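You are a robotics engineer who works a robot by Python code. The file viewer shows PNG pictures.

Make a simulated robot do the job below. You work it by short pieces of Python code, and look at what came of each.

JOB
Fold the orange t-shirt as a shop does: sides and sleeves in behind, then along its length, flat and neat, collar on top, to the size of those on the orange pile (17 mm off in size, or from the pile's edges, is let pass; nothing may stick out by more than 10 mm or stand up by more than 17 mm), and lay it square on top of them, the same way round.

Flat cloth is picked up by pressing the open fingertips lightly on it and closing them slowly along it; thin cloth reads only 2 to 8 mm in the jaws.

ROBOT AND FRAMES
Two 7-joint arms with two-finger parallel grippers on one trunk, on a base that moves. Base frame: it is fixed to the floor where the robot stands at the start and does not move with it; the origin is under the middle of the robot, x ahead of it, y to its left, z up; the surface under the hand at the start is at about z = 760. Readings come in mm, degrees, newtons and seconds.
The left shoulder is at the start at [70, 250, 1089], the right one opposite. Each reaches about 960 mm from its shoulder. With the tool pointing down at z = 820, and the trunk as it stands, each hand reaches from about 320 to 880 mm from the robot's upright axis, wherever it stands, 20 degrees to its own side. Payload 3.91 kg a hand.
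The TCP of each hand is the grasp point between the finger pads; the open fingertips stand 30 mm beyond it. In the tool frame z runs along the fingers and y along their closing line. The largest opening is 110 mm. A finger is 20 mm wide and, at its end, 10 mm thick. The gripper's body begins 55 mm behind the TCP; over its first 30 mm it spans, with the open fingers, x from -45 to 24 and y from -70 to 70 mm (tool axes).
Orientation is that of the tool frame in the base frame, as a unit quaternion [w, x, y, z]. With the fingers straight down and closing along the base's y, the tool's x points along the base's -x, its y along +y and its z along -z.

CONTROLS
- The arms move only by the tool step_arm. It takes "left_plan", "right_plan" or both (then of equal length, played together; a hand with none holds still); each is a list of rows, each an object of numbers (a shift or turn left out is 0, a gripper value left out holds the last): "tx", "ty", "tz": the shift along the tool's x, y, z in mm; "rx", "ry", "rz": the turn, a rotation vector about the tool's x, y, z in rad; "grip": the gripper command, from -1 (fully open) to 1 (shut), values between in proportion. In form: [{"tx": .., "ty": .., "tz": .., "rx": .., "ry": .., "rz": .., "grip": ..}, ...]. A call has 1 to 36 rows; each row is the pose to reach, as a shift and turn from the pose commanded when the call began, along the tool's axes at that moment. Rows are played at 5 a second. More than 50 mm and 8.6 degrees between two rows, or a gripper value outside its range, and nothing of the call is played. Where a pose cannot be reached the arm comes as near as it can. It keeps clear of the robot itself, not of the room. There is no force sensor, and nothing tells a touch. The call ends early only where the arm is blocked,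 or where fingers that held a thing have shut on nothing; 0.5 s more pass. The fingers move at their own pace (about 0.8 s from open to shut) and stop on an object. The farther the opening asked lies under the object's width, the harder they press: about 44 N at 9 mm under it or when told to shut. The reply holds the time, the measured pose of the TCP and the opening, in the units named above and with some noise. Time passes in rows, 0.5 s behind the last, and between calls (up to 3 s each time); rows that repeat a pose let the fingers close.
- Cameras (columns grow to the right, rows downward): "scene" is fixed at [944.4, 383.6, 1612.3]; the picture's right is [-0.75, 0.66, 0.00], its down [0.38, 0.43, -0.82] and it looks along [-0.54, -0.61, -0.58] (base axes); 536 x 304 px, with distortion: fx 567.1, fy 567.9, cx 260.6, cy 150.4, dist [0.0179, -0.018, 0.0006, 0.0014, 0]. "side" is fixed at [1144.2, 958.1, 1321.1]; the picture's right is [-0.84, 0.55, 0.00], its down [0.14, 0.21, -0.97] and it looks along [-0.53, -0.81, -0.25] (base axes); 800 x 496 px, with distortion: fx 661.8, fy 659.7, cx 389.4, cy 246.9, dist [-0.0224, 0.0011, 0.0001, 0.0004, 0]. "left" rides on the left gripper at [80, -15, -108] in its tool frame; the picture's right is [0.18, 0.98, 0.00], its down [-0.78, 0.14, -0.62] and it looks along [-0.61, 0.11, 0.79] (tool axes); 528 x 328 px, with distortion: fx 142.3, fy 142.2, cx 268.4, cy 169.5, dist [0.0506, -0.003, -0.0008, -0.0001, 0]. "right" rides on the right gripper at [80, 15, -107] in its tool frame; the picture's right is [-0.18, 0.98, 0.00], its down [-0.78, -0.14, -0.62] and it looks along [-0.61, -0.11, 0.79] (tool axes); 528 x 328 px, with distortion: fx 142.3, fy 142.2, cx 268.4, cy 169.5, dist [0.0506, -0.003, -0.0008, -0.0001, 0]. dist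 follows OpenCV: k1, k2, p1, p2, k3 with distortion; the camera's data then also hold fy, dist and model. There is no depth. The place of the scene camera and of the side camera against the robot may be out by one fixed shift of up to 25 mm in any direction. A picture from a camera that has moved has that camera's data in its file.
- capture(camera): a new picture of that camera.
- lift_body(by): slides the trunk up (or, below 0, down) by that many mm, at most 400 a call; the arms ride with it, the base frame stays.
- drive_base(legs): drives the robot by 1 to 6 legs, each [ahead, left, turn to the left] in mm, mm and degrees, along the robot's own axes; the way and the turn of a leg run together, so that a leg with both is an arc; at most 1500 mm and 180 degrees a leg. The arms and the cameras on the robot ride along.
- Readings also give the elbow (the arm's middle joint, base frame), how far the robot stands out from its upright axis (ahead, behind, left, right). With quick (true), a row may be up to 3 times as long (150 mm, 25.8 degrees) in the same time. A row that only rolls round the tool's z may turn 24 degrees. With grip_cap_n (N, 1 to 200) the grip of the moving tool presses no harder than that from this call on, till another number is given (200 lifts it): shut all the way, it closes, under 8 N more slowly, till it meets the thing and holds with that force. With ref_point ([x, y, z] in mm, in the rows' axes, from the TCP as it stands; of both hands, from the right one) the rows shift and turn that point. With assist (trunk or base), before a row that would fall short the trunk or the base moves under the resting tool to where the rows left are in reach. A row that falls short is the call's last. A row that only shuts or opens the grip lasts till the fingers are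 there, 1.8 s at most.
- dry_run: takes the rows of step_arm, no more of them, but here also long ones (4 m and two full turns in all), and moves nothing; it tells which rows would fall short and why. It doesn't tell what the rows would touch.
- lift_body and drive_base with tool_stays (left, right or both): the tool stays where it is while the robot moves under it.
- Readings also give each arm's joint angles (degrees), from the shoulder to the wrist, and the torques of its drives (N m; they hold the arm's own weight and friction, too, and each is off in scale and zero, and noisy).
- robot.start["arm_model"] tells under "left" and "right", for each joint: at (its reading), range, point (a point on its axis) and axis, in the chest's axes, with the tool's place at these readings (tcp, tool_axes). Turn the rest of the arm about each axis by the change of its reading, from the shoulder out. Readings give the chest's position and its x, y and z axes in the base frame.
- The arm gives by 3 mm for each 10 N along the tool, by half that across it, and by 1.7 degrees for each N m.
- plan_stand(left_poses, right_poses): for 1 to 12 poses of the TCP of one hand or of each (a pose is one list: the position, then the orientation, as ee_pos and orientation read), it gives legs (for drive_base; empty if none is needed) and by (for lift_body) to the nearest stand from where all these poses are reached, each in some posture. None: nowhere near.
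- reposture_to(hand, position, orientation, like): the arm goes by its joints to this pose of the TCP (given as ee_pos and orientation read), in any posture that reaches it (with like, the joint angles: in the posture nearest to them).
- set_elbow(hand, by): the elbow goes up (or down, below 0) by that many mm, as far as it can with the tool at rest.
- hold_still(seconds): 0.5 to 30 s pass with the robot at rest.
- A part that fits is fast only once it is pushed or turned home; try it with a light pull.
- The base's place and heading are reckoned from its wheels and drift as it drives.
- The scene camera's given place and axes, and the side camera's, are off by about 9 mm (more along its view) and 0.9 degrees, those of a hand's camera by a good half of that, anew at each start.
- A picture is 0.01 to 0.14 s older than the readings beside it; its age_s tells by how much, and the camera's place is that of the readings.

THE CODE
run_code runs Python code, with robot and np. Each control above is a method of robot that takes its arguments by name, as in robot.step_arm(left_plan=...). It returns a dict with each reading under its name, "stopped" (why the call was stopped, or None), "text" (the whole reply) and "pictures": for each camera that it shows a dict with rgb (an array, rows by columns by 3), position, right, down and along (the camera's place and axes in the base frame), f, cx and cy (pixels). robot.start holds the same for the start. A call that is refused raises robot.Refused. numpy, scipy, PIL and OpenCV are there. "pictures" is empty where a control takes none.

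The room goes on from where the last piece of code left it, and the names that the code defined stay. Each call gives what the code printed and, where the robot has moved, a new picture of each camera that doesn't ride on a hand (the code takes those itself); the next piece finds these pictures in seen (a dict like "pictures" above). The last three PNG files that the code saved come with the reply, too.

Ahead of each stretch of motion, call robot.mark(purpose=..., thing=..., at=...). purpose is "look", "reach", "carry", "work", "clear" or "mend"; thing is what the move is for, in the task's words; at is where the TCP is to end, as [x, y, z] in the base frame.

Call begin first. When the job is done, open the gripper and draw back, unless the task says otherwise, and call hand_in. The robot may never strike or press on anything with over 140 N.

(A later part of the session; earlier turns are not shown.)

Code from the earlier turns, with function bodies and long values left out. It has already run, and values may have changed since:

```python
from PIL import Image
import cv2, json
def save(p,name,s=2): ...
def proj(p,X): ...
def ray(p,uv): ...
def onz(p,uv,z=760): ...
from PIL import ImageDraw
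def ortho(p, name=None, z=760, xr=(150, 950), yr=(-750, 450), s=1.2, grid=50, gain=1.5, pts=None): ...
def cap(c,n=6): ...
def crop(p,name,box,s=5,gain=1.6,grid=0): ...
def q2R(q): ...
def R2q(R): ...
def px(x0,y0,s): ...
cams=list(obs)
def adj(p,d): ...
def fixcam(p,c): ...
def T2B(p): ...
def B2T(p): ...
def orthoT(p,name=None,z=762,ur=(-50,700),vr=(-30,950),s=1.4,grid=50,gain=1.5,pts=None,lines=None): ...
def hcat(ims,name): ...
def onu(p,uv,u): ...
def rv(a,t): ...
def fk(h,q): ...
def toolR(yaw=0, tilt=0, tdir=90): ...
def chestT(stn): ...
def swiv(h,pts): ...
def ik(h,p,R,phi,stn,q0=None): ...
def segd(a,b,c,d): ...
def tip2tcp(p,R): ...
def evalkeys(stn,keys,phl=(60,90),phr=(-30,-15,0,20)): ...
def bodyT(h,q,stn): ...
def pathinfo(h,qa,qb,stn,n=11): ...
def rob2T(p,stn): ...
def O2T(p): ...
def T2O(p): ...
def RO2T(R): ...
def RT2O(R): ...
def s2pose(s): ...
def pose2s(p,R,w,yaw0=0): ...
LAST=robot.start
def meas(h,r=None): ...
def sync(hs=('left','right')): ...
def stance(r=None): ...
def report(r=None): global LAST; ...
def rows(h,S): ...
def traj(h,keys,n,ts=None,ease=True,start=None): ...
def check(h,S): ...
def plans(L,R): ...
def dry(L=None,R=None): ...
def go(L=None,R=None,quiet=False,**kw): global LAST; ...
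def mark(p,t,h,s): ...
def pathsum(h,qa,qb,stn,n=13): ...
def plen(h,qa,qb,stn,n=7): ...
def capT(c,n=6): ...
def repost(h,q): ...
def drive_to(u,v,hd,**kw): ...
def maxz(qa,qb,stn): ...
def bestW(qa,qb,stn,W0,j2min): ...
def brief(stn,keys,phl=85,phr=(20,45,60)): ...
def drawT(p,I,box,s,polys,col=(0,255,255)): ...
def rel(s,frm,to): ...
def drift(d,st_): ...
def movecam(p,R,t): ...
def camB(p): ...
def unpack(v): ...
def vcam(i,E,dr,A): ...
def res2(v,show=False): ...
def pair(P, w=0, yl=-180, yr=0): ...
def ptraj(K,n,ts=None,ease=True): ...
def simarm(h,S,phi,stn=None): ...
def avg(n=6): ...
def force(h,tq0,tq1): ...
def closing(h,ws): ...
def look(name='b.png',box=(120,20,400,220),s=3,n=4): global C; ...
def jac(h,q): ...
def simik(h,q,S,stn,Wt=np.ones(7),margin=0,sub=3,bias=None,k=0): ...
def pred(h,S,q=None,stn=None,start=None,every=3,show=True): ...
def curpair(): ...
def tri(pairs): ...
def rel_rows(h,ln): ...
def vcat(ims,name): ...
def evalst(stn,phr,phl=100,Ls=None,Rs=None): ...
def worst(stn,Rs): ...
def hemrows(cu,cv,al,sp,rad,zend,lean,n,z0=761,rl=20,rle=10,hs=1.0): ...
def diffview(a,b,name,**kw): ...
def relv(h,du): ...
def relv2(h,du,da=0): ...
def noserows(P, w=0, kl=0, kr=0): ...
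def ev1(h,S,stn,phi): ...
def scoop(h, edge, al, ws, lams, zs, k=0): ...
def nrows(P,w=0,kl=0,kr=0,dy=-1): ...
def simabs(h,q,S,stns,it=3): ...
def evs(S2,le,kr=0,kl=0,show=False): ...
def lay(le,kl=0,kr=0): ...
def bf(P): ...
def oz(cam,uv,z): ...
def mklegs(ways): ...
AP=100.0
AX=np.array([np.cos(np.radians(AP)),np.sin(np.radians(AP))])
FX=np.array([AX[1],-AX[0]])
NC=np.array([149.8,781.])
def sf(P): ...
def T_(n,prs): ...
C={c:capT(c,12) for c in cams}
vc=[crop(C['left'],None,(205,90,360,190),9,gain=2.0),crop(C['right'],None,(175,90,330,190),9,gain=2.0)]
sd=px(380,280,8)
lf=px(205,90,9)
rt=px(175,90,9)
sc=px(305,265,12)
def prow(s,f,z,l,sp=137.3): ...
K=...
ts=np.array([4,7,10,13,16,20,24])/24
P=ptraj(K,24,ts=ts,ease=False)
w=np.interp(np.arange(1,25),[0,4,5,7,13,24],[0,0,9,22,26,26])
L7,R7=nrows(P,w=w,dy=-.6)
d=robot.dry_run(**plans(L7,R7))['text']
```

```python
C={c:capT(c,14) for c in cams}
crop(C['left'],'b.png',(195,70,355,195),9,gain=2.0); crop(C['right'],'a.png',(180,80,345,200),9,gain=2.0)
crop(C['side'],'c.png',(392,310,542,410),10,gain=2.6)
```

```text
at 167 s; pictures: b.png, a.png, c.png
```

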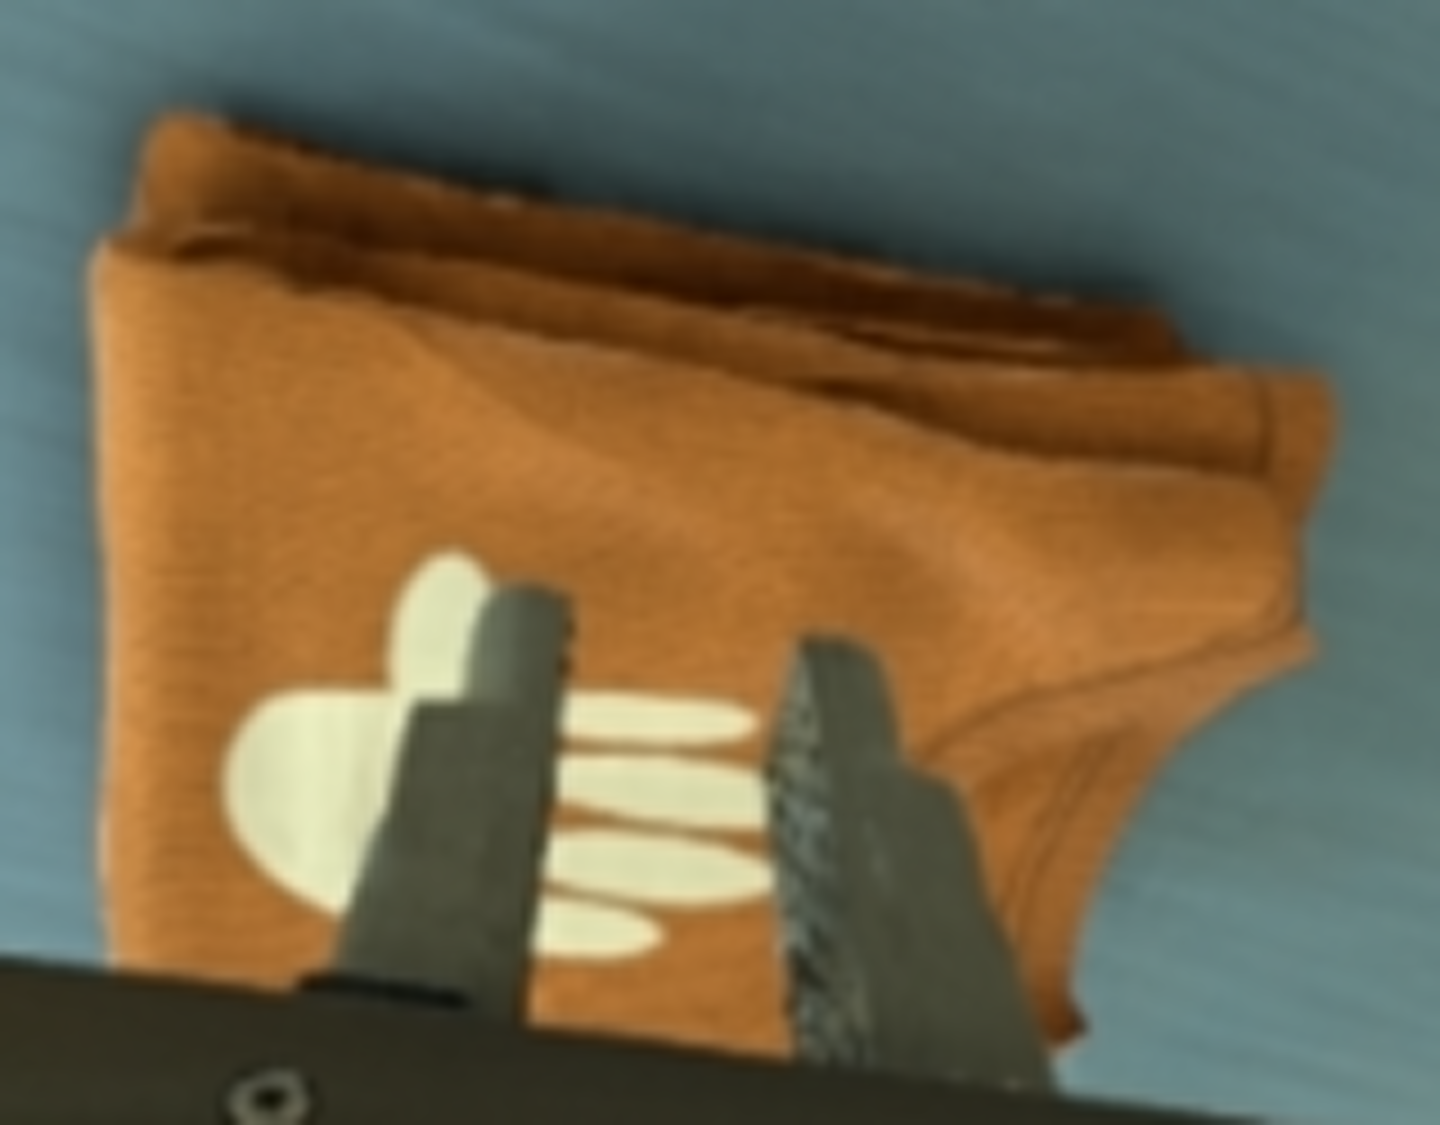

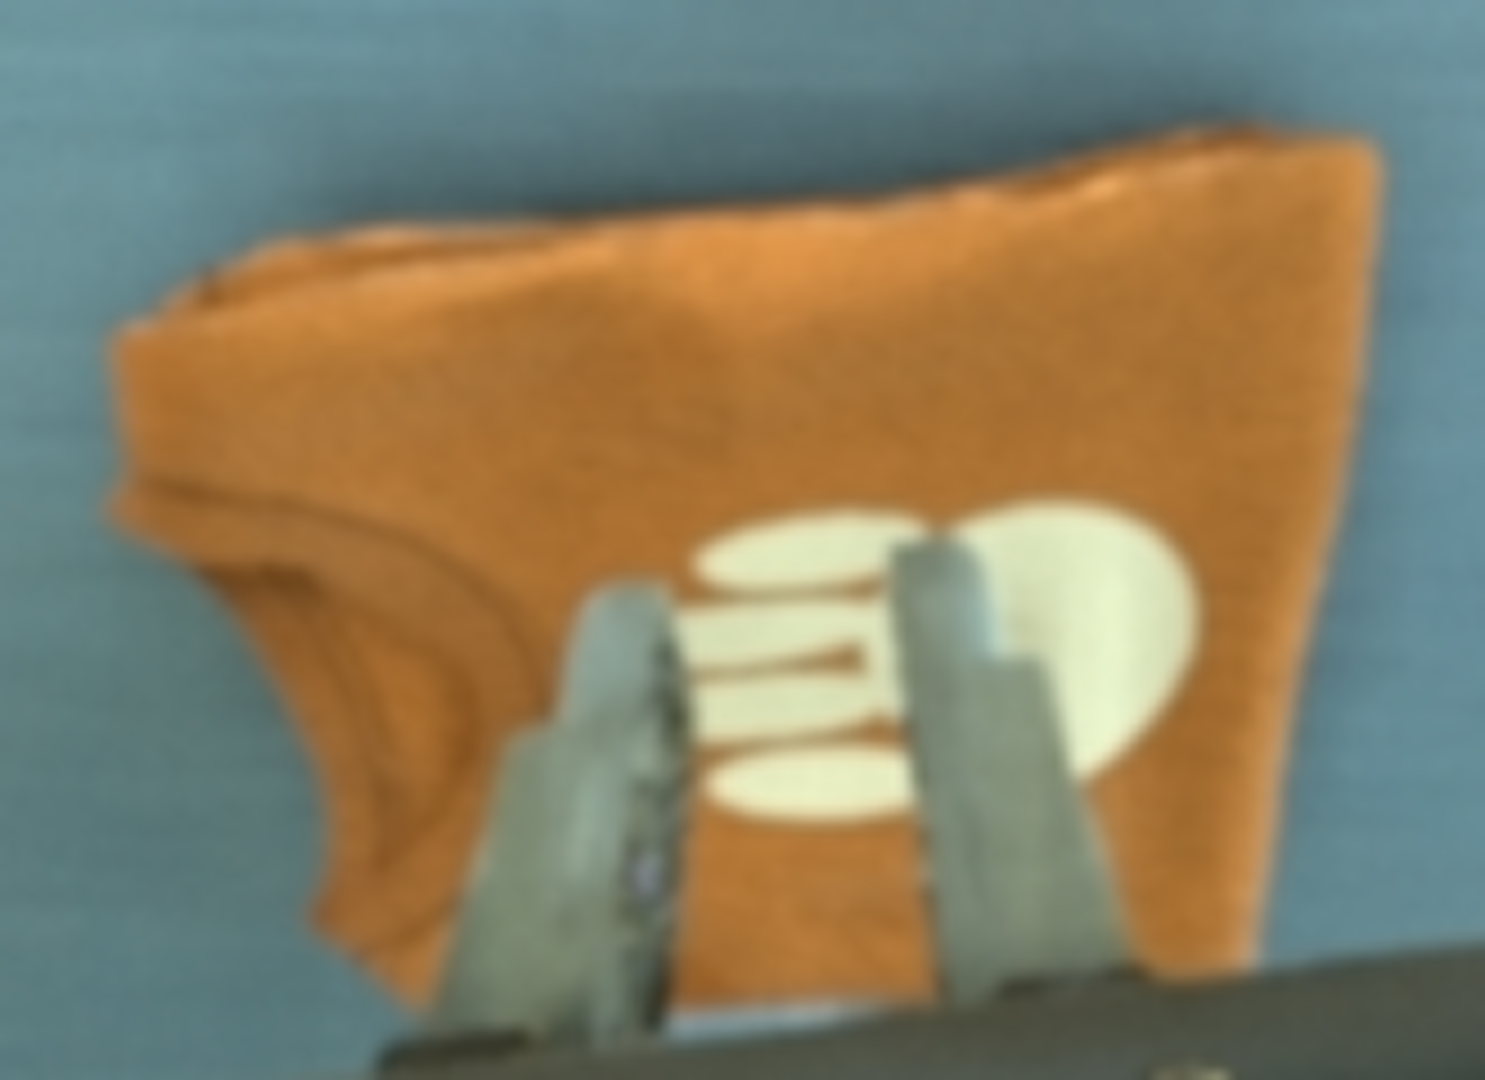

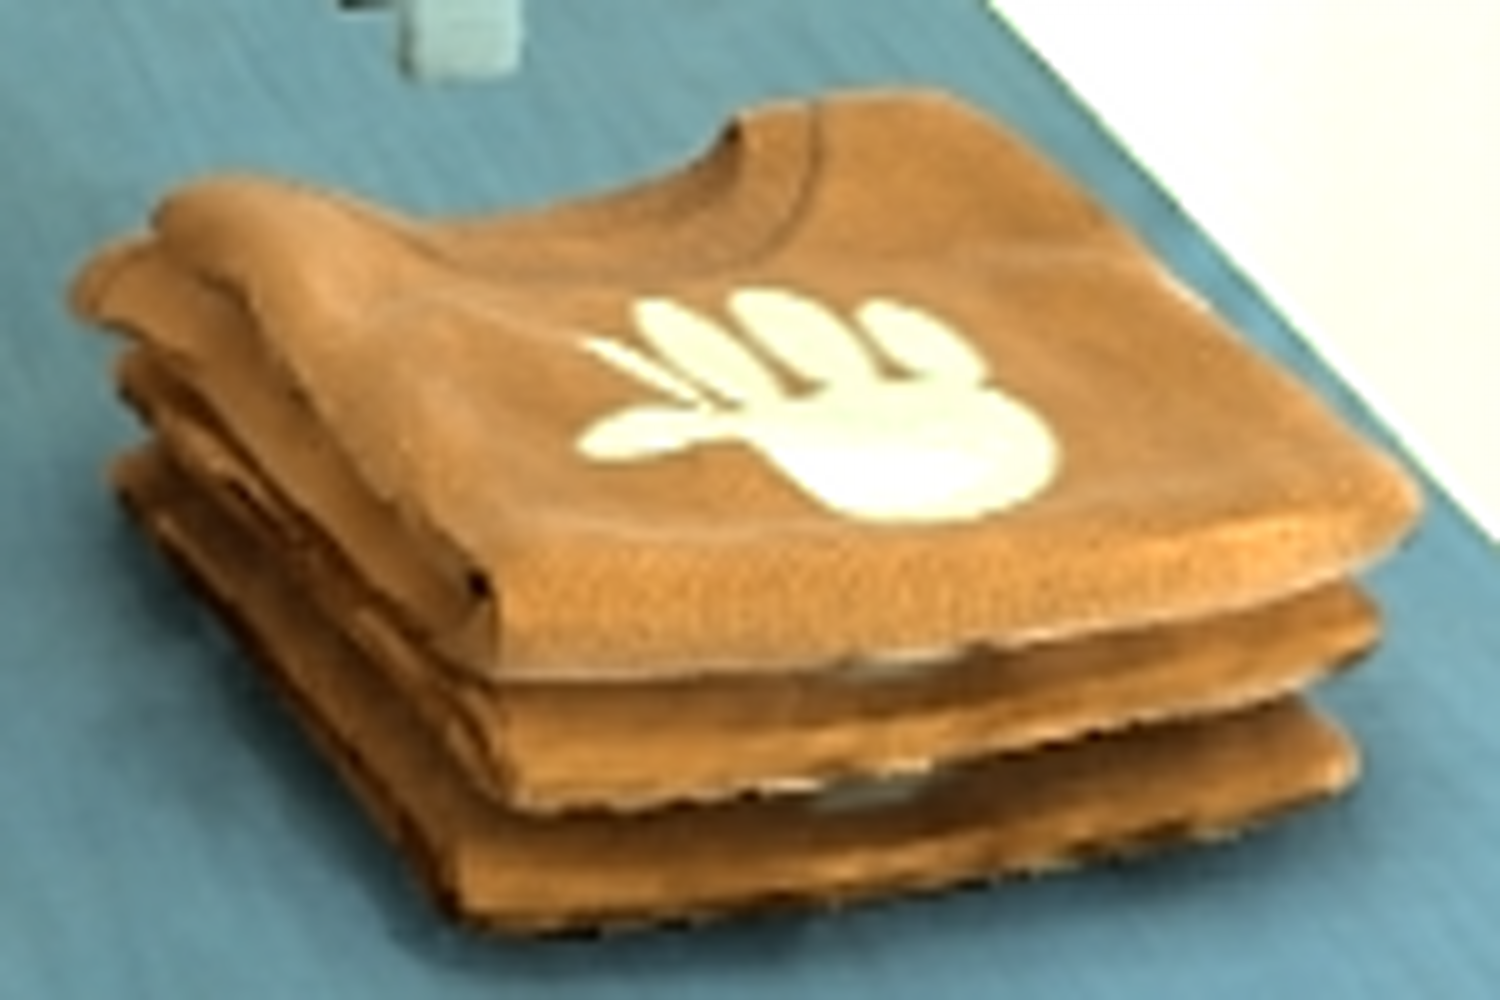

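```python
sd=px(392,310,10); lf=px(195,70,9); rt=px(180,80,9); S_,L_,R_=C['side'],C['left'],C['right']
T_('far hem',[(S_,sd(68,292)),(L_,lf(1330,380))])
T_('far sh',[(S_,sd(152,222)),(L_,lf(1275,482))])
T_('far sh top',[(S_,sd(240,173)),(L_,lf(1290,590))])
T_('far tip',[(R_,rt(312,915)),(L_,lf(1315,650))])
T_('near tip',[(S_,sd(735,122)),(R_,rt(108,512))])
T_('near tip3',[(S_,sd(735,122)),(R_,rt(108,512)),(L_,lf(1088,1028))])
T_('near seam',[(S_,sd(815,100)),(R_,rt(132,478))])
T_('near sh',[(S_,sd(950,95)),(R_,rt(115,338))])
T_('far nose',[(S_,sd(497,630)),(L_,lf(100,243))])
T_('near nose',[(S_,sd(1422,497)),(R_,rt(1375,148))])
T_('low pile far nose',[(S_,sd(460,900)),(L_,lf(165,118))])
T_('thumb',[(S_,sd(578,445)),(L_,lf(450,550))])
T_('index',[(S_,sd(580,340)),(L_,lf(762,722)),(R_,rt(705,785))])
T_('little',[(S_,sd(860,303)),(L_,lf(665,937)),(R_,rt(693,565))])
T_('heel',[(S_,sd(915,522)),(L_,lf(220,782)),(R_,rt(1200,620))])
T_('neck back',[(S_,sd(530,210)),(L_,lf(1110,845)),(R_,rt(300,730))])
# pile's own corners by the same method from the earlier views
```

```text
far hem [-203.2   92.5  806.6] [array([-0.6,  0. ]), array([-0.6,  0.7])]
far sh [-191.9   78.9  823.7] [array([-0.7,  0.1]), array([-0.6,  0.8])]
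far sh top [-201.4   59.2  827.2] [array([-2. ,  0.3]), array([-1.7,  2.3])]
far tip [-226.8   45.1  810.5] [array([ 0.8, -0.4]), array([1.1, 0.4])]
near tip [-219.4  -63.2  815.5] [array([-0.3, -0.3]), array([ 0.2, -0.5])]
near tip3 [-219.3  -62.2  813.6] [array([-0.8,  0.6]), array([ 1.1, -0.4]), array([0.6, 1.4])]
near seam [-203.9  -73.1  825.3] [array([-0.7, -0.6]), array([ 0.6, -1.1])]
near sh [-192.1  -97.2  827.6] [array([-1.1, -0.8]), array([ 0.8, -1.8])]
far nose [  0.   87.2 822.1] [array([ 0.2, -0.1]), array([ 0.1, -0.3])]
near nose [  4.9 -89.7 819.8] [array([-1.2, -0.1]), array([ 1. , -1.6])]
low pile far nose [  1.8  95.4 772.9] [array([-0.2,  0.1]), array([-0.1,  0.3])]
thumb [-53.2  49.  827.8] [array([-0.5,  0.2]), array([-0.2,  0.6])]
index [-119.9   16.7  816.3] [array([0.1, 0.5]), array([1.8, 0.8]), array([1.5, 0.1])]
little [-109.2  -37.6  820.3] [array([0.2, 0.2]), array([1.6, 0.5]), array([ 1.8, -0.1])]
heel [-16.6  -6.5 818.9] [array([2.6, 0.3]), array([ 3. , -0.8]), array([1.7, 1.9])]
neck back [-205.3   -8.5  809.4] [array([-1. , -0.4]), array([0.8, 0.9]), array([ 1.5, -1.2])]
at 167 s; pictures: none, as the robot has not moved
```

```python
print('cams',sf(B2T(L_['position'])),sf(B2T(R_['position'])))
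for n,cam,fx,pts,zs in(('far hem edge','left',lf,[(230,228),(450,262),(700,308),(900,362),(1100,370),(1325,378)],(806,812)),('far top edge','left',lf,[(150,252),(300,290),(550,335),(800,385),(1000,452),(1270,482)],(818,825)),
   ('near hem edge','right',rt,[(165,305),(270,243),(400,228),(600,213),(850,203),(1050,168),(1230,125)],(806,812)),('near top edge','right',rt,[(120,335),(300,295),(500,255),(700,212),(900,205),(1100,178),(1370,143)],(818,825))):
    for z in zs: print(n,z,[tuple(sf(oz(cam,fx(*p),z))[:2].round().astype(int).tolist()) for p in pts])
def ons(cam,uv,s):
    p=C[cam]; o=B2T(p['position']); d=B2T(p['position']+ray(p,[uv])[0])-o; t=(s-(o[:2]-NC)@AX)/(d[:2]@AX); return sf(o+d*t)
for s in(-205,-190,-175): print('ridge far',ons('side',sd(240,173),s),'near',ons('side',sd(900,88),s))
```

```text
cams [ -63.5  142.8 1037.9] [ -62.9 -144.7 1036.5]
far hem edge 806 [(-15, 88), (-50, 89), (-91, 89), (-127, 86), (-163, 90), (-203, 94)]
far hem edge 812 [(-16, 90), (-50, 91), (-90, 90), (-126, 87), (-160, 91), (-199, 95)]
far top edge 818 [(-6, 86), (-28, 84), (-67, 84), (-108, 83), (-145, 77), (-195, 78)]
far top edge 825 [(-8, 88), (-29, 86), (-66, 86), (-107, 85), (-143, 79), (-191, 80)]
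near hem edge 806 [(-196, -94), (-173, -101), (-150, -100), (-116, -96), (-75, -91), (-42, -91), (-14, -92)]
near hem edge 812 [(-193, -95), (-170, -102), (-148, -101), (-115, -98), (-74, -93), (-42, -92), (-15, -93)]
near top edge 818 [(-200, -93), (-166, -95), (-131, -96), (-98, -97), (-66, -92), (-36, -91), (4, -88)]
near top edge 825 [(-195, -95), (-163, -96), (-129, -97), (-96, -98), (-66, -94), (-36, -92), (1, -90)]
ridge far [-205.    53.4  825.7] near [-205.   -95.   823.1]
ridge far [-190.    59.3  832.1] near [-190.   -87.2  829.5]
ridge far [-175.    65.3  838.5] near [-175.   -79.3  835.9]
at 167 s; pictures: none, as the robot has not moved
```

```python
def st(h,s,f,z,ls,lf_,w):
    return [*(NC+AX*s+FX*f),z,AP-.6-(270 if h=='left' else 90),*(AX*ls+FX*lf_),w]
L8=traj('left',[st('left',-150,100,880,-6,-9,10),st('left',-188,116,845,-9,-16,0),st('left',-192,114,806,-10,-18,0)],12,ts=[.36,.66,1])
R8=traj('right',[st('right',-128,-102,880,-2,5,32),st('right',-155,-120,845,0,9,35),st('right',-158,-119,807,0,10,35)],12,ts=[.36,.66,1])
Lp=traj('left',[st('left',-192,92,808,-10,-18,0)],6,start=L8[-1]); Rp=traj('right',[st('right',-158,-97,810,0,10,35)],6,start=R8[-1])
d=robot.dry_run(**plans(np.r_[L8,Lp],np.r_[R8,Rp]))['text']; print(d); pred('left',np.r_[L8,Lp],every=4); pred('right',np.r_[R8,Rp],every=6)
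if d.startswith('every'):
    mark('reach','side edges of the orange t-shirt','right',R8[-1])
    go(L8,R8); TQ0={h:np.array(LAST[h+'_joint torques']) for h in('left','right')}
    C={c:capT(c,12) for c in cams}
    crop(C['left'],'b.png',(130,80,370,230),6,gain=2.2); crop(C['right'],'a.png',(180,80,420,230),6,gain=2.0)
    crop(C['side'],'c.png',(380,300,545,410),9,gain=2.6)
```

```text
every row is in reach
l 0 [ 239.  700.  899. -171.   -1.   -4.] [  86.   26. -113.   88.   87.  -61.  -78.] phi 107 elb [ 238. 1055. 1281.] gv 635
l 4 [ 278.  646.  877. -171.   -9.   -8.] [  79.   20. -107.   68.   99.  -62.  -97.] phi 102 elb [ 226. 1013. 1240.] gv 587
l 8 [ 297.  613.  829. -171.  -15.  -12.] [  71.   12. -101.   47.  108.  -63. -114.] phi 97 elb [ 199.  969. 1187.] gv 555
l 12 [ 293.  611.  806. -171.  -16.  -13.] [  69.   10. -100.   43.  108.  -63. -116.] phi 96 elb [ 190.  960. 1172.] gv 553
l 16 [ 276.  608.  808. -171.  -16.  -13.] [  69.   11. -101.   48.  107.  -61. -113.] phi 96 elb [ 193.  967. 1174.] gv 550
l 17 [ 274.  608.  808. -171.  -16.  -13.] [  69.   12. -101.   48.  107.  -61. -112.] phi 96 elb [ 194.  968. 1175.] gv 550
left min elbow v 959 min hand v 550 limit margins [84. 33. 34. 40. 56. 52. 55.] end phi 96
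r 0 [ 93. 678. 899.   9.   1.  -3.] [ 66.  16. -92.  99.  64. -87.  46.] phi 79 elb [-133.  400. 1160.] gv 614
r 6 [ 59. 610. 852.   9.   8.   1.] [ 61.  30. -94. 106.  55. -74.  42.] phi 82 elb [-217.  342. 1146.] gv 538
r 12 [ 63. 605. 807.   9.  10.   2.] [ 58.  30. -95. 102.  51. -68.  41.] phi 82 elb [-224.  349. 1127.] gv 533
r 17 [ 82. 609. 810.   9.  10.   2.] [ 59.  28. -95.  99.  53. -69.  40.] phi 82 elb [-210.  357. 1127.] gv 536
right min elbow v 342 min hand v 532 limit margins [104.  39.  52.  38. 100.  28. 126.] end phi 82
t 170.6 stopped None stance [-342.2  906.2  -28.8 1316.1]
left tip [ 295.8  613.6  806.  -170.8  -16.1  -13.     0. ] cmd [ 295.4  611.7  806.  -170.6  -16.   -13.     0. ] 
   q [  68.5   10.6  -99.1   42.8  107.1  -62.7 -116.7] elb [ 187.4  958.3 1168.1] phi 95 tq [20.5 -1.   4.   2.3 -0.1 -0.2 -0. ]
right tip [ 61.8 605.1 806.5   9.5   9.6   1.6  34.5] cmd [ 60.  604.7 807.    9.4   9.8   1.7  35. ] 
   q [ 58.3  29.9 -95.8 101.8  51.  -68.3  41. ] elb [-228.2  346.6 1127.1] phi 83 tq [22.8  0.3  6.   6.2  0.4  0.2  0.1]
at 171 s; pictures: scene, side, b.png, a.png, c.png
```

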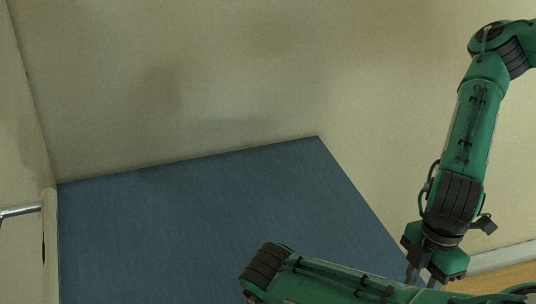

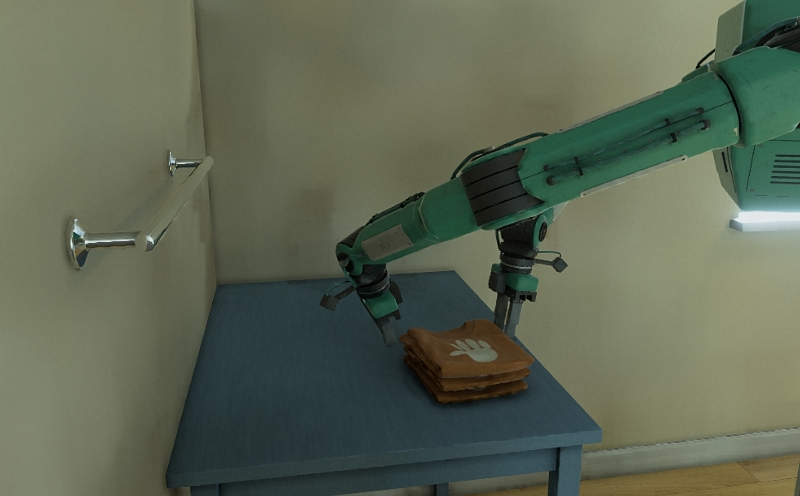

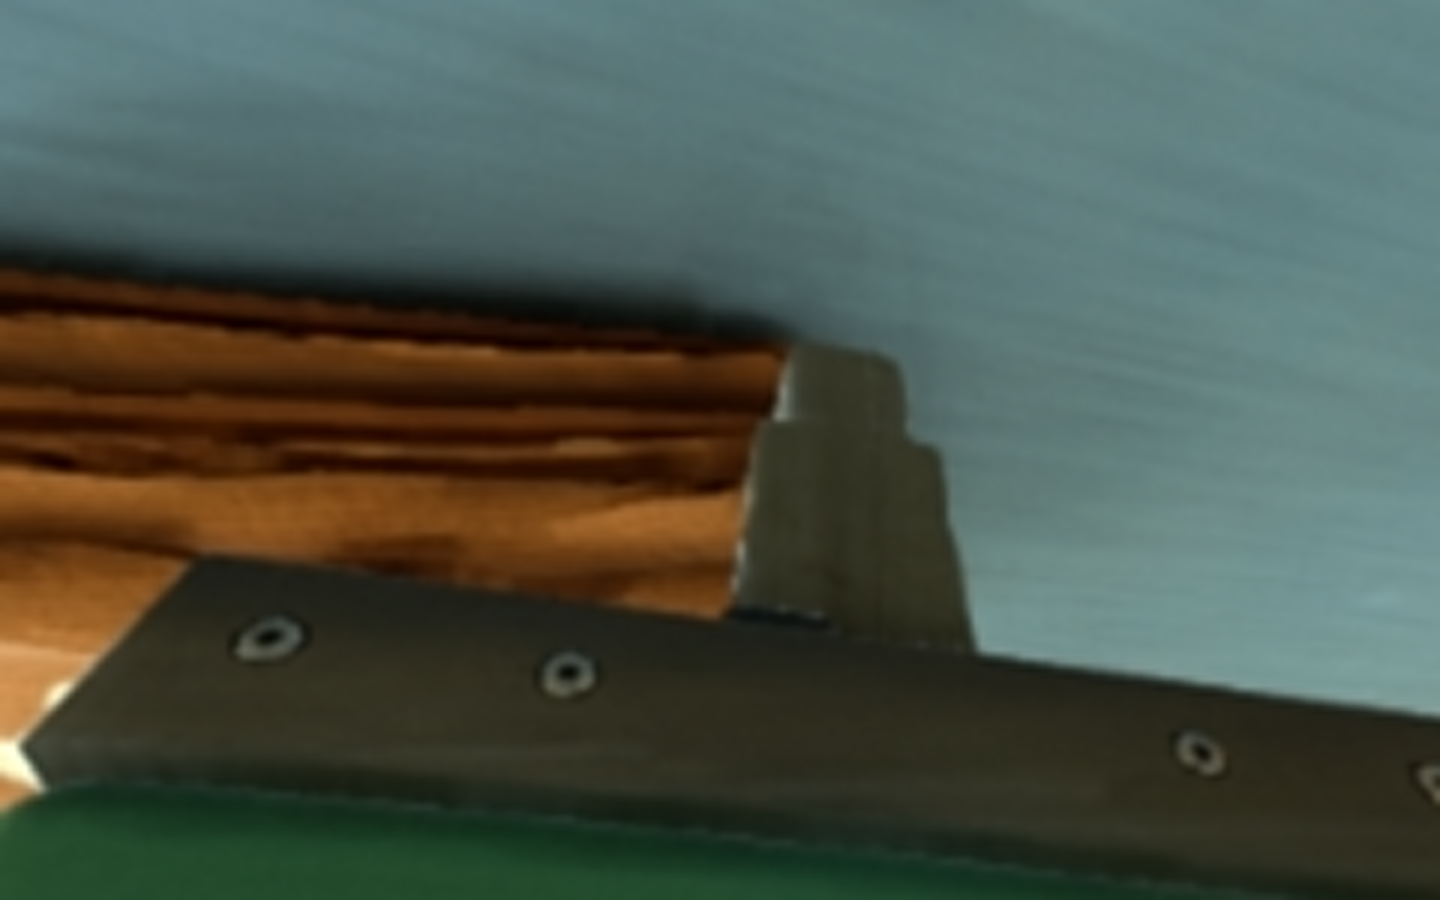

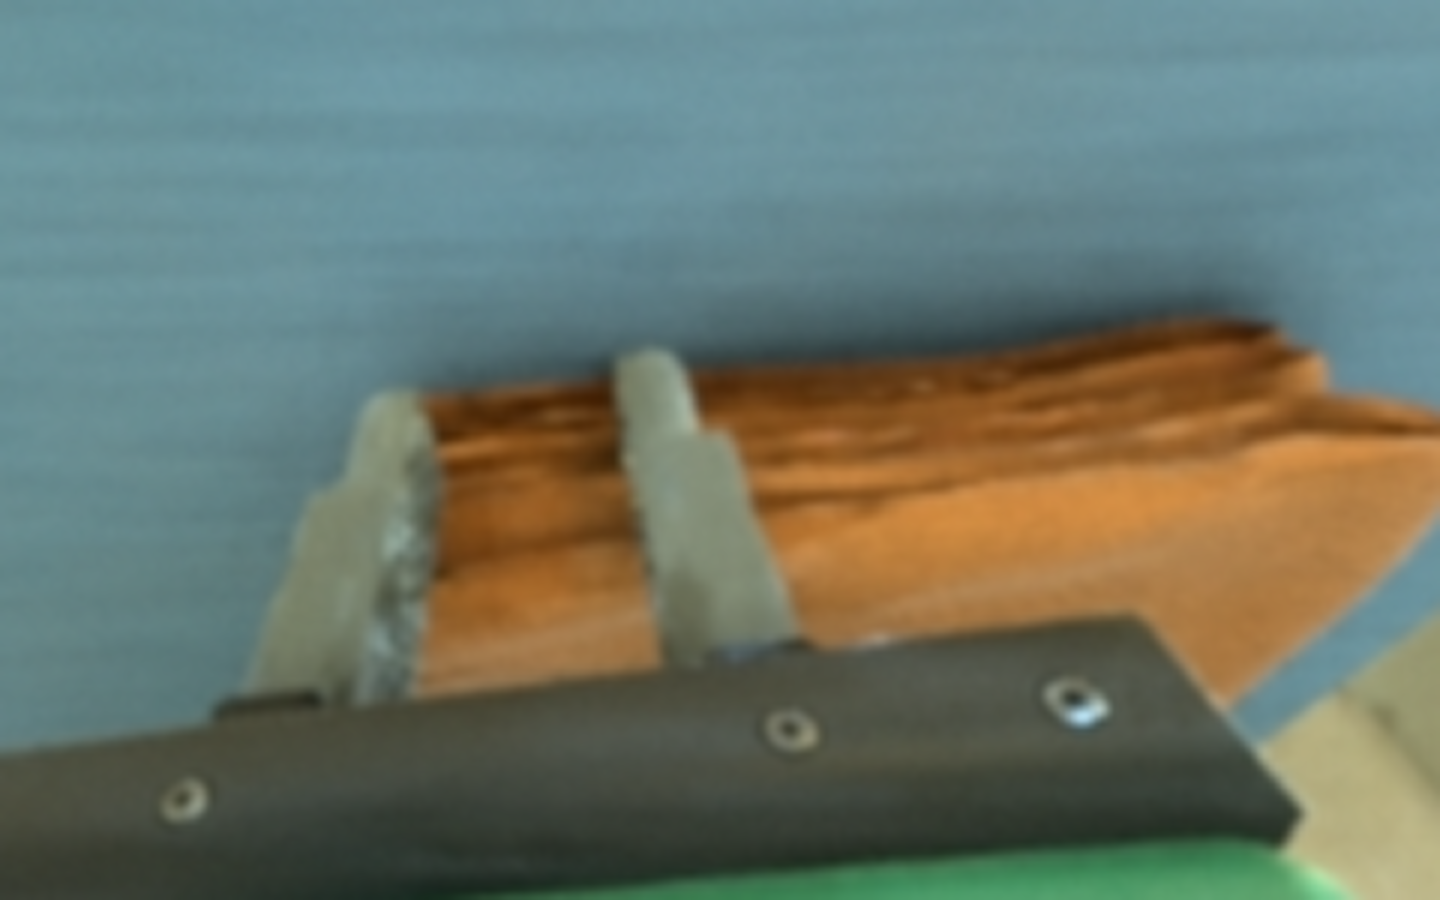

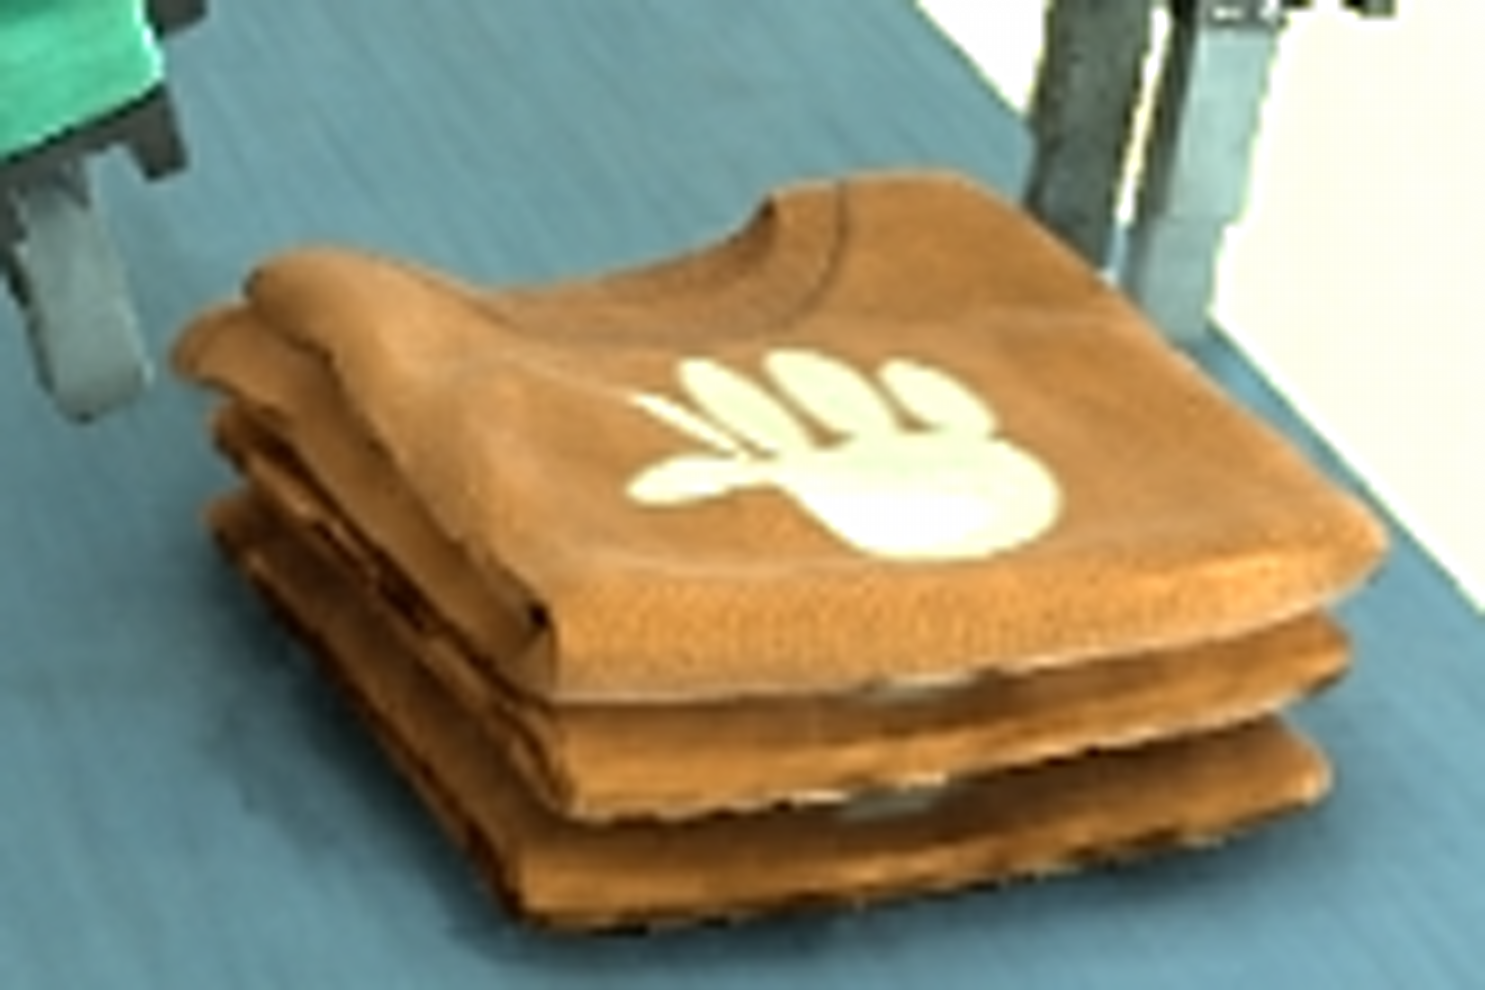

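```python
lf=px(130,80,6); rt=px(180,80,6)
def of(cam,uv,f):
    p=C[cam]; o=B2T(p['position']); d=B2T(p['position']+ray(p,[uv])[0])-o; t=(f-(o[:2]-NC)@FX)/(d[:2]@FX); return sf(o+d*t)
for n,p in(('low',(530,385)),('pile top edge',(530,440)),('hem bottom',(530,466)),('hem/top',(530,555)),('top crest',(530,630)),('hem bottom mid',(850,470)),('hem/top mid',(850,505))):
    print('R',n,[of('right',rt(*p),f) for f in(-90,-95,-100)])
for n,p in(('low',(680,352)),('pile up',(680,415)),('hem bottom',(690,492)),('hem/top',(680,570))):
    print('L',n,[of('left',lf(*p),f) for f in(80,86,92)])
print(sf(meas('left')),sf(meas('right')))
```

```text
R low [array([-160.6,  -90. ,  760.9]), array([-159.9,  -95. ,  767.5]), array([-159.2, -100. ,  774.1])]
R pile top edge [array([-161.3,  -90. ,  781. ]), array([-160.6,  -95. ,  786.9]), array([-159.9, -100. ,  792.7])]
R hem bottom [array([-161.6,  -90. ,  789.7]), array([-160.9,  -95. ,  795.2]), array([-160.1, -100. ,  800.7])]
R hem/top [array([-162.5,  -90. ,  815.9]), array([-161.7,  -95. ,  820.3]), array([-161. , -100. ,  824.8])]
R top crest [array([-163.1,  -90. ,  834.4]), array([-162.4,  -95. ,  838.1]), array([-161.6, -100. ,  841.9])]
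R hem bottom mid [array([-97.2, -90. , 805.8]), array([-99. , -95. , 810.6]), array([-100.8, -100. ,  815.5])]
R hem/top mid [array([-99.8, -90. , 815.1]), array([-101.5,  -95. ,  819.6]), array([-103.2, -100. ,  824. ])]
L low [array([-164.8,   80. ,  762.4]), array([-164.4,   86. ,  768.5]), array([-164. ,   92. ,  774.6])]
L pile up [array([-164.2,   80. ,  781.9]), array([-163.9,   86. ,  787.2]), array([-163.6,   92. ,  792.4])]
L hem bottom [array([-165.8,   80. ,  803.1]), array([-165.4,   86. ,  807.5]), array([-165. ,   92. ,  811.9])]
L hem/top [array([-163.3,   80. ,  822.2]), array([-163. ,   86. ,  825.9]), array([-162.7,   92. ,  829.5])]
[-190.2  114.7  806. ] [-157.9 -117.2  806.5]
at 171 s; pictures: none, as the robot has not moved
```

```python
Lp=traj('left',[st('left',-193,101,806,-10,-18,0),st('left',-193,91.5,810.5,-10,-18,0)],8,ts=[.5,1])
Rp=traj('right',[st('right',-158,-108,806,0,10,35),st('right',-158,-96.5,812.5,0,10,35)],8,ts=[.5,1])
mark('work','side edges of the orange t-shirt','right',Rp[-1])
go(Lp,Rp)
for h in('left','right'): print(h,force(h,TQ0[h],LAST[h+'_joint torques']),sf(meas(h)))
C={c:capT(c,12) for c in cams}
crop(C['left'],'b.png',(130,80,370,230),6,gain=2.2); crop(C['right'],'a.png',(180,80,420,230),6,gain=2.0)
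crop(C['side'],'c.png',(380,300,545,410),9,gain=2.6)
```

```text
t 172.6 stopped None stance [-342.2  906.2  -28.8 1316.1]
left tip [ 274.2  608.9  810.7 -170.8  -16.   -12.9    0. ] cmd [ 273.4  606.8  810.5 -170.6  -16.   -13.     0. ] 
   q [  69.    12.1  -99.7   49.1  105.2  -61.2 -111.6] elb [ 192.2  967.9 1172. ] phi 95 tq [19.8 -1.7  4.8  1.9 -0.  -0.1 -0.1]
right tip [ 83.4 609.5 812.3   9.5   9.6   1.6  34.5] cmd [ 82.2 608.6 812.5   9.4   9.8   1.7  35. ] 
   q [ 59.1  27.6 -94.8  98.9  52.7 -68.8  39.7] elb [-212.1  355.3 1129. ] phi 82 tq [24.8 -0.5  6.6  5.4  0.4  0.1  0. ]
left [-0.5  2.   1.7] [-191.1   92.6  810.7]
right [-3.   0.2 -0.1] [-157.4  -95.2  812.3]
at 173 s; pictures: scene, side, b.png, a.png, c.png
```

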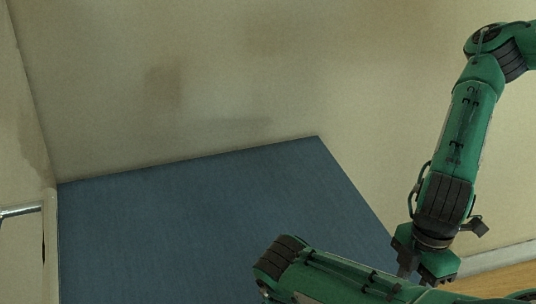

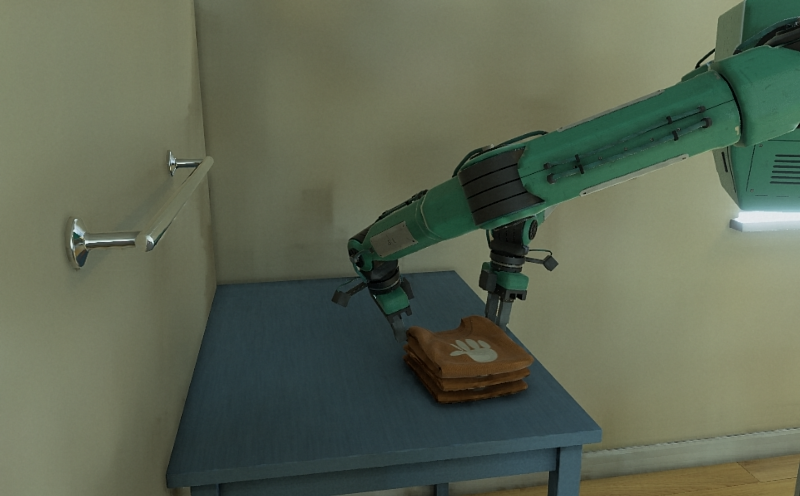

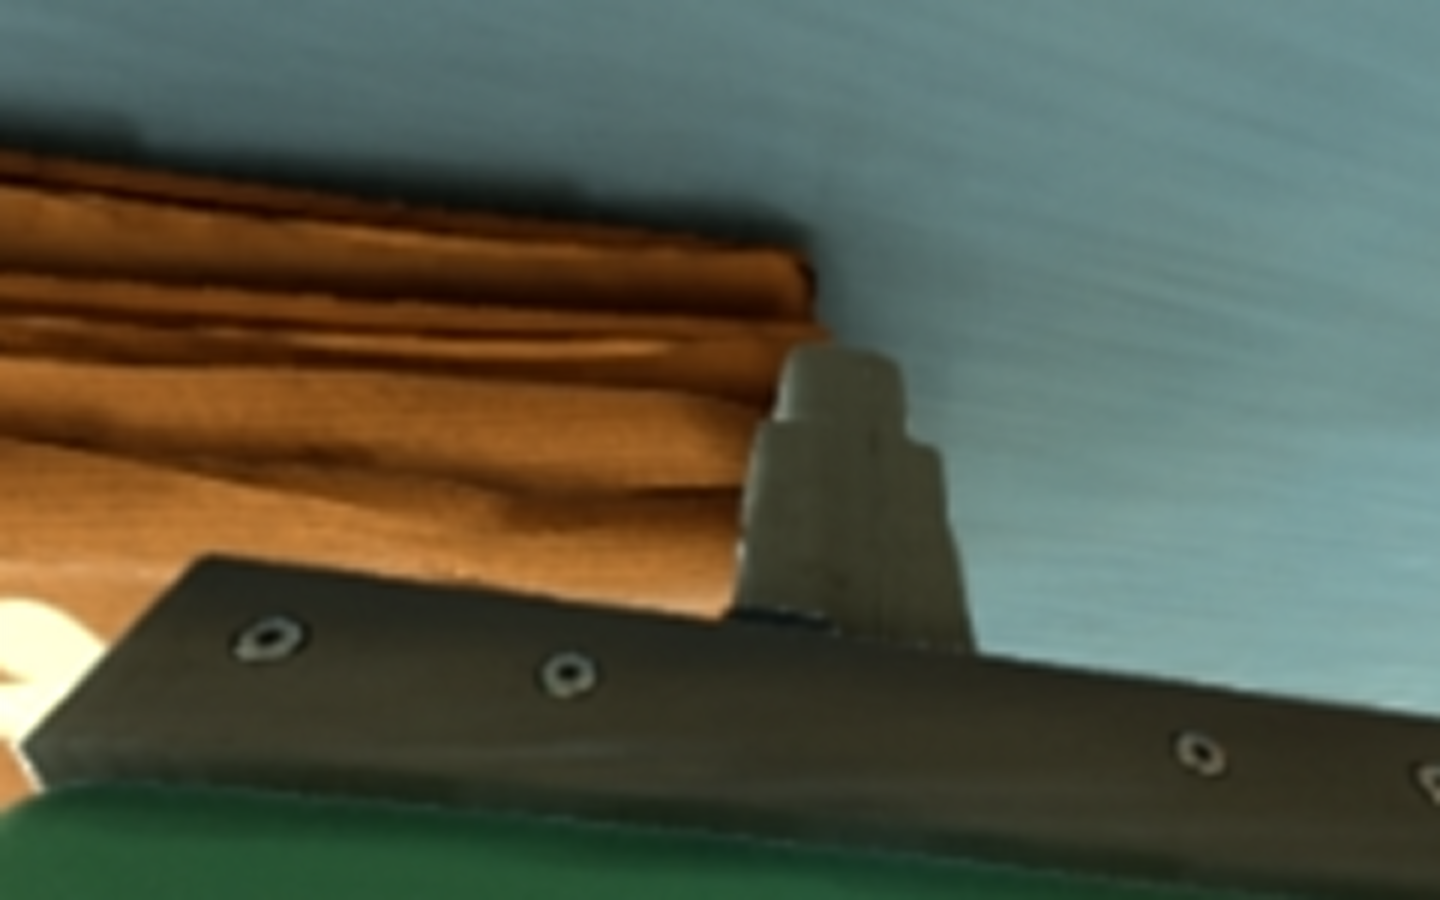

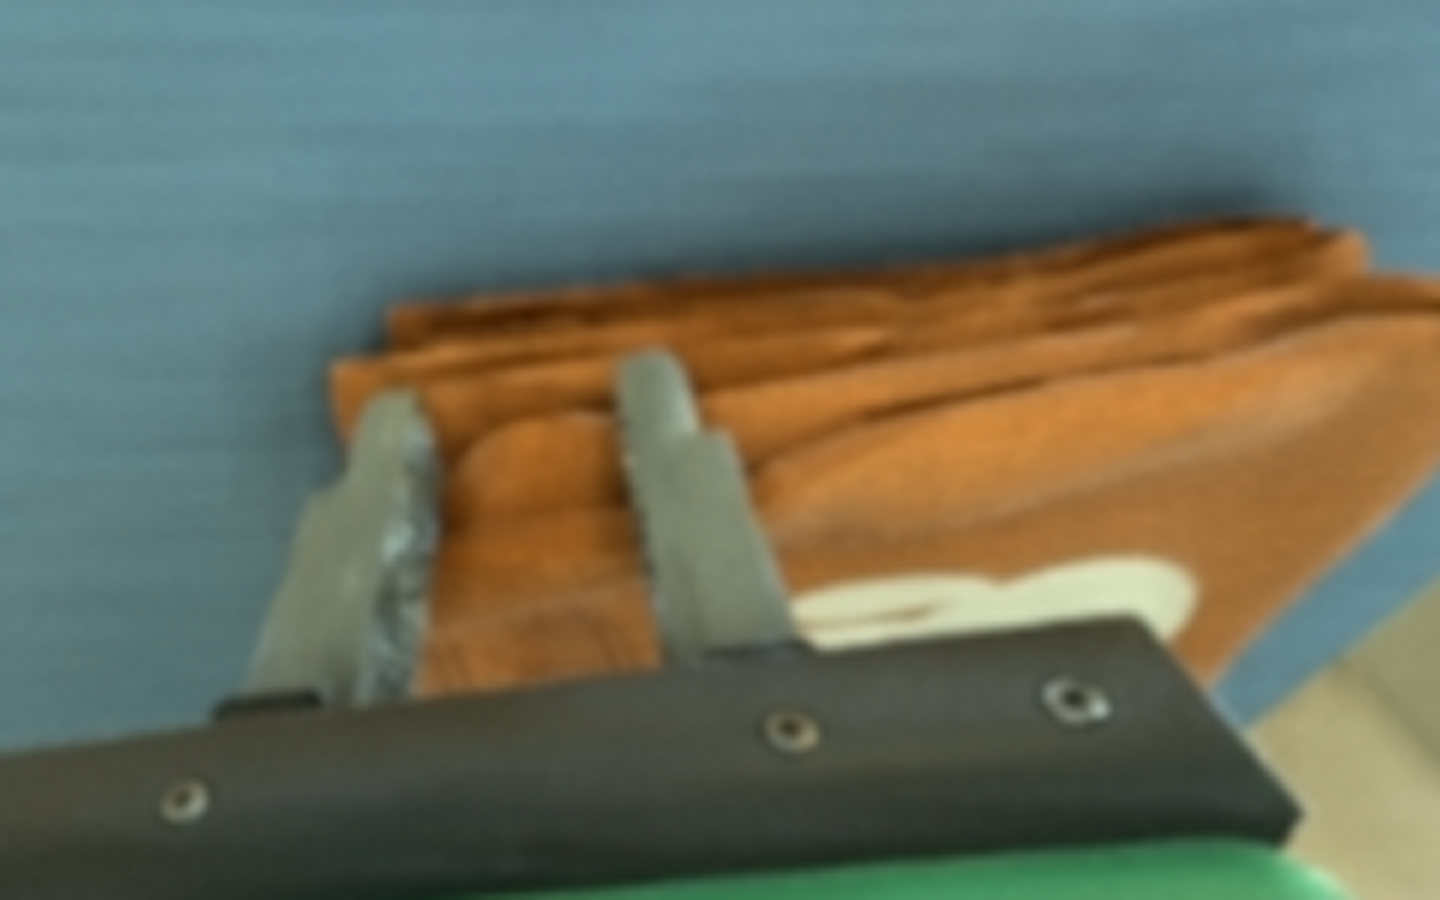

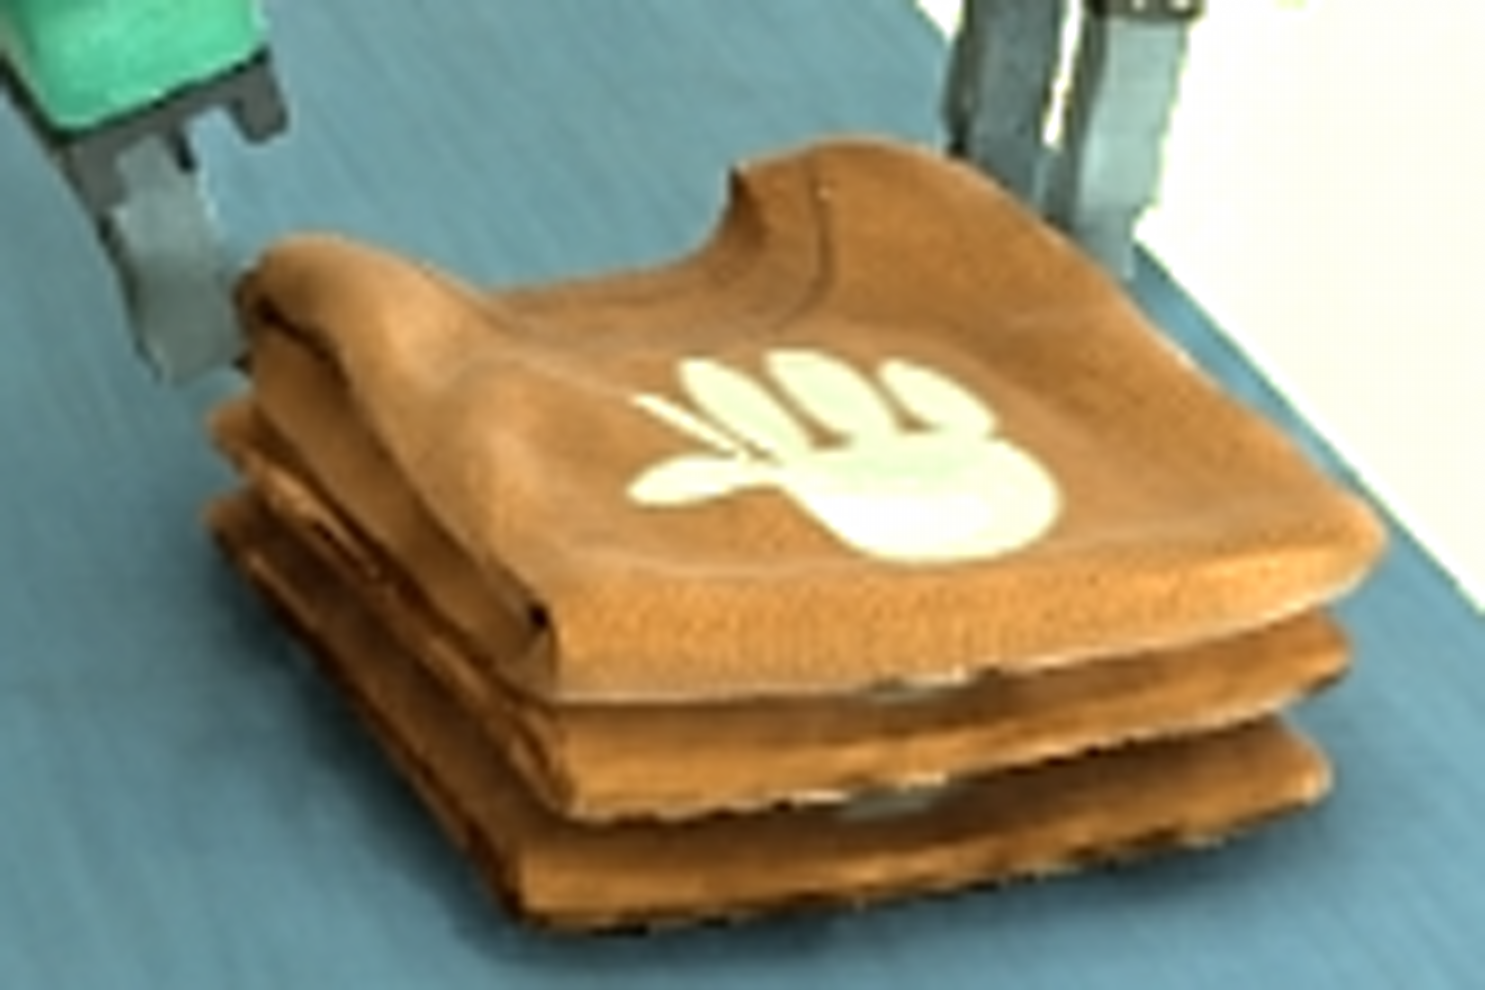

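```python
L9=traj('left',[st('left',-192,108,814,-10,-18,0),st('left',-186,108,850,-8,-12,8),st('left',-165,72,890,-4,-3,26)],10,ts=[.3,.6,1])
R9=traj('right',[st('right',-158,-113,816,0,10,35),st('right',-160,-112,850,-1,7,32),st('right',-165,-76,890,-4,3,26)],10,ts=[.3,.6,1])
mark('clear','side edges of the orange t-shirt','right',R9[-1])
go(L9,R9)
C={c:capT(c,12) for c in cams}
hcat([crop(C['left'],None,(150,60,330,200),5,gain=2.0),crop(C['right'],None,(205,70,385,210),5,gain=2.0)],'b.png')
crop(C['side'],'c.png',(380,300,545,410),9,gain=2.6)
def orthoP(cam,z,sr=(-250,30),fr=(-120,120),k=3.3,gain=1.9):
    p=C[cam]; ss=np.arange(sr[1],sr[0],-1/k); ff=np.arange(fr[1],fr[0],-1/k); S,F=np.meshgrid(ss,ff)
    P=np.c_[NC[0]+S.ravel()*AX[0]+F.ravel()*FX[0],NC[1]+S.ravel()*AX[1]+F.ravel()*FX[1],np.full(S.size,z)]
    o=T2B(np.zeros(3)); M=np.array([T2B(e)-o for e in np.eye(3)]); uv=np.asarray(proj(p,P@M+o),np.float32).reshape(*S.shape,2)
    im=Image.fromarray(np.clip(cv2.remap(p['rgb'].astype(np.float32),uv[...,0],uv[...,1],cv2.INTER_CUBIC)*gain,0,255).astype(np.uint8)); d=ImageDraw.Draw(im,'RGBA')
    for s in range(-240,30,20): x=(sr[1]-s)*k; d.line([(x,0),(x,im.height)],fill=(255,255,255,45)); d.text((x+2,2),str(s),fill='yellow')
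    for f in range(-120,121,20): y=(fr[1]-f)*k; d.line([(0,y),(im.width,y)],fill=(255,255,255,45)); d.text((2,y+1),str(f),fill='yellow')
    d.rectangle([((sr[1]-0)*k,(fr[1]-88)*k),((sr[1]+216)*k,(fr[1]+88)*k)],outline=(0,255,255,160))
    return im
hcat([orthoP('left',815),orthoP('right',815)],'a.png')
```

```text
t 175.8 stopped None stance [-342.2  906.2  -28.8 1316.5]
left tip [ 250.   632.4  890.  -170.6   -2.2   -4.7   26.1] cmd [ 249.4  631.   890.  -170.6   -2.3   -4.5   26. ] 
   q [  83.1   17.  -111.1   74.7   92.   -61.2  -83.6] elb [ 223.1  989.7 1262.9] phi 105 tq [19.4 -0.6  5.9  1.  -0.2 -0.2  0. ]
right tip [105.1 606.3 889.7   9.7   3.8  -3.6  25.5] cmd [103.6 605.3 890.    9.4   3.6  -3.4  26. ] 
   q [ 67.3  23.6 -92.7  98.8  61.9 -82.1  39.5] elb [-170.5  361.7 1171. ] phi 82 tq [26.3 -0.7  6.6  4.4  0.4  0.   0. ]
at 176 s; pictures: scene, side, b.png, c.png, a.png
```

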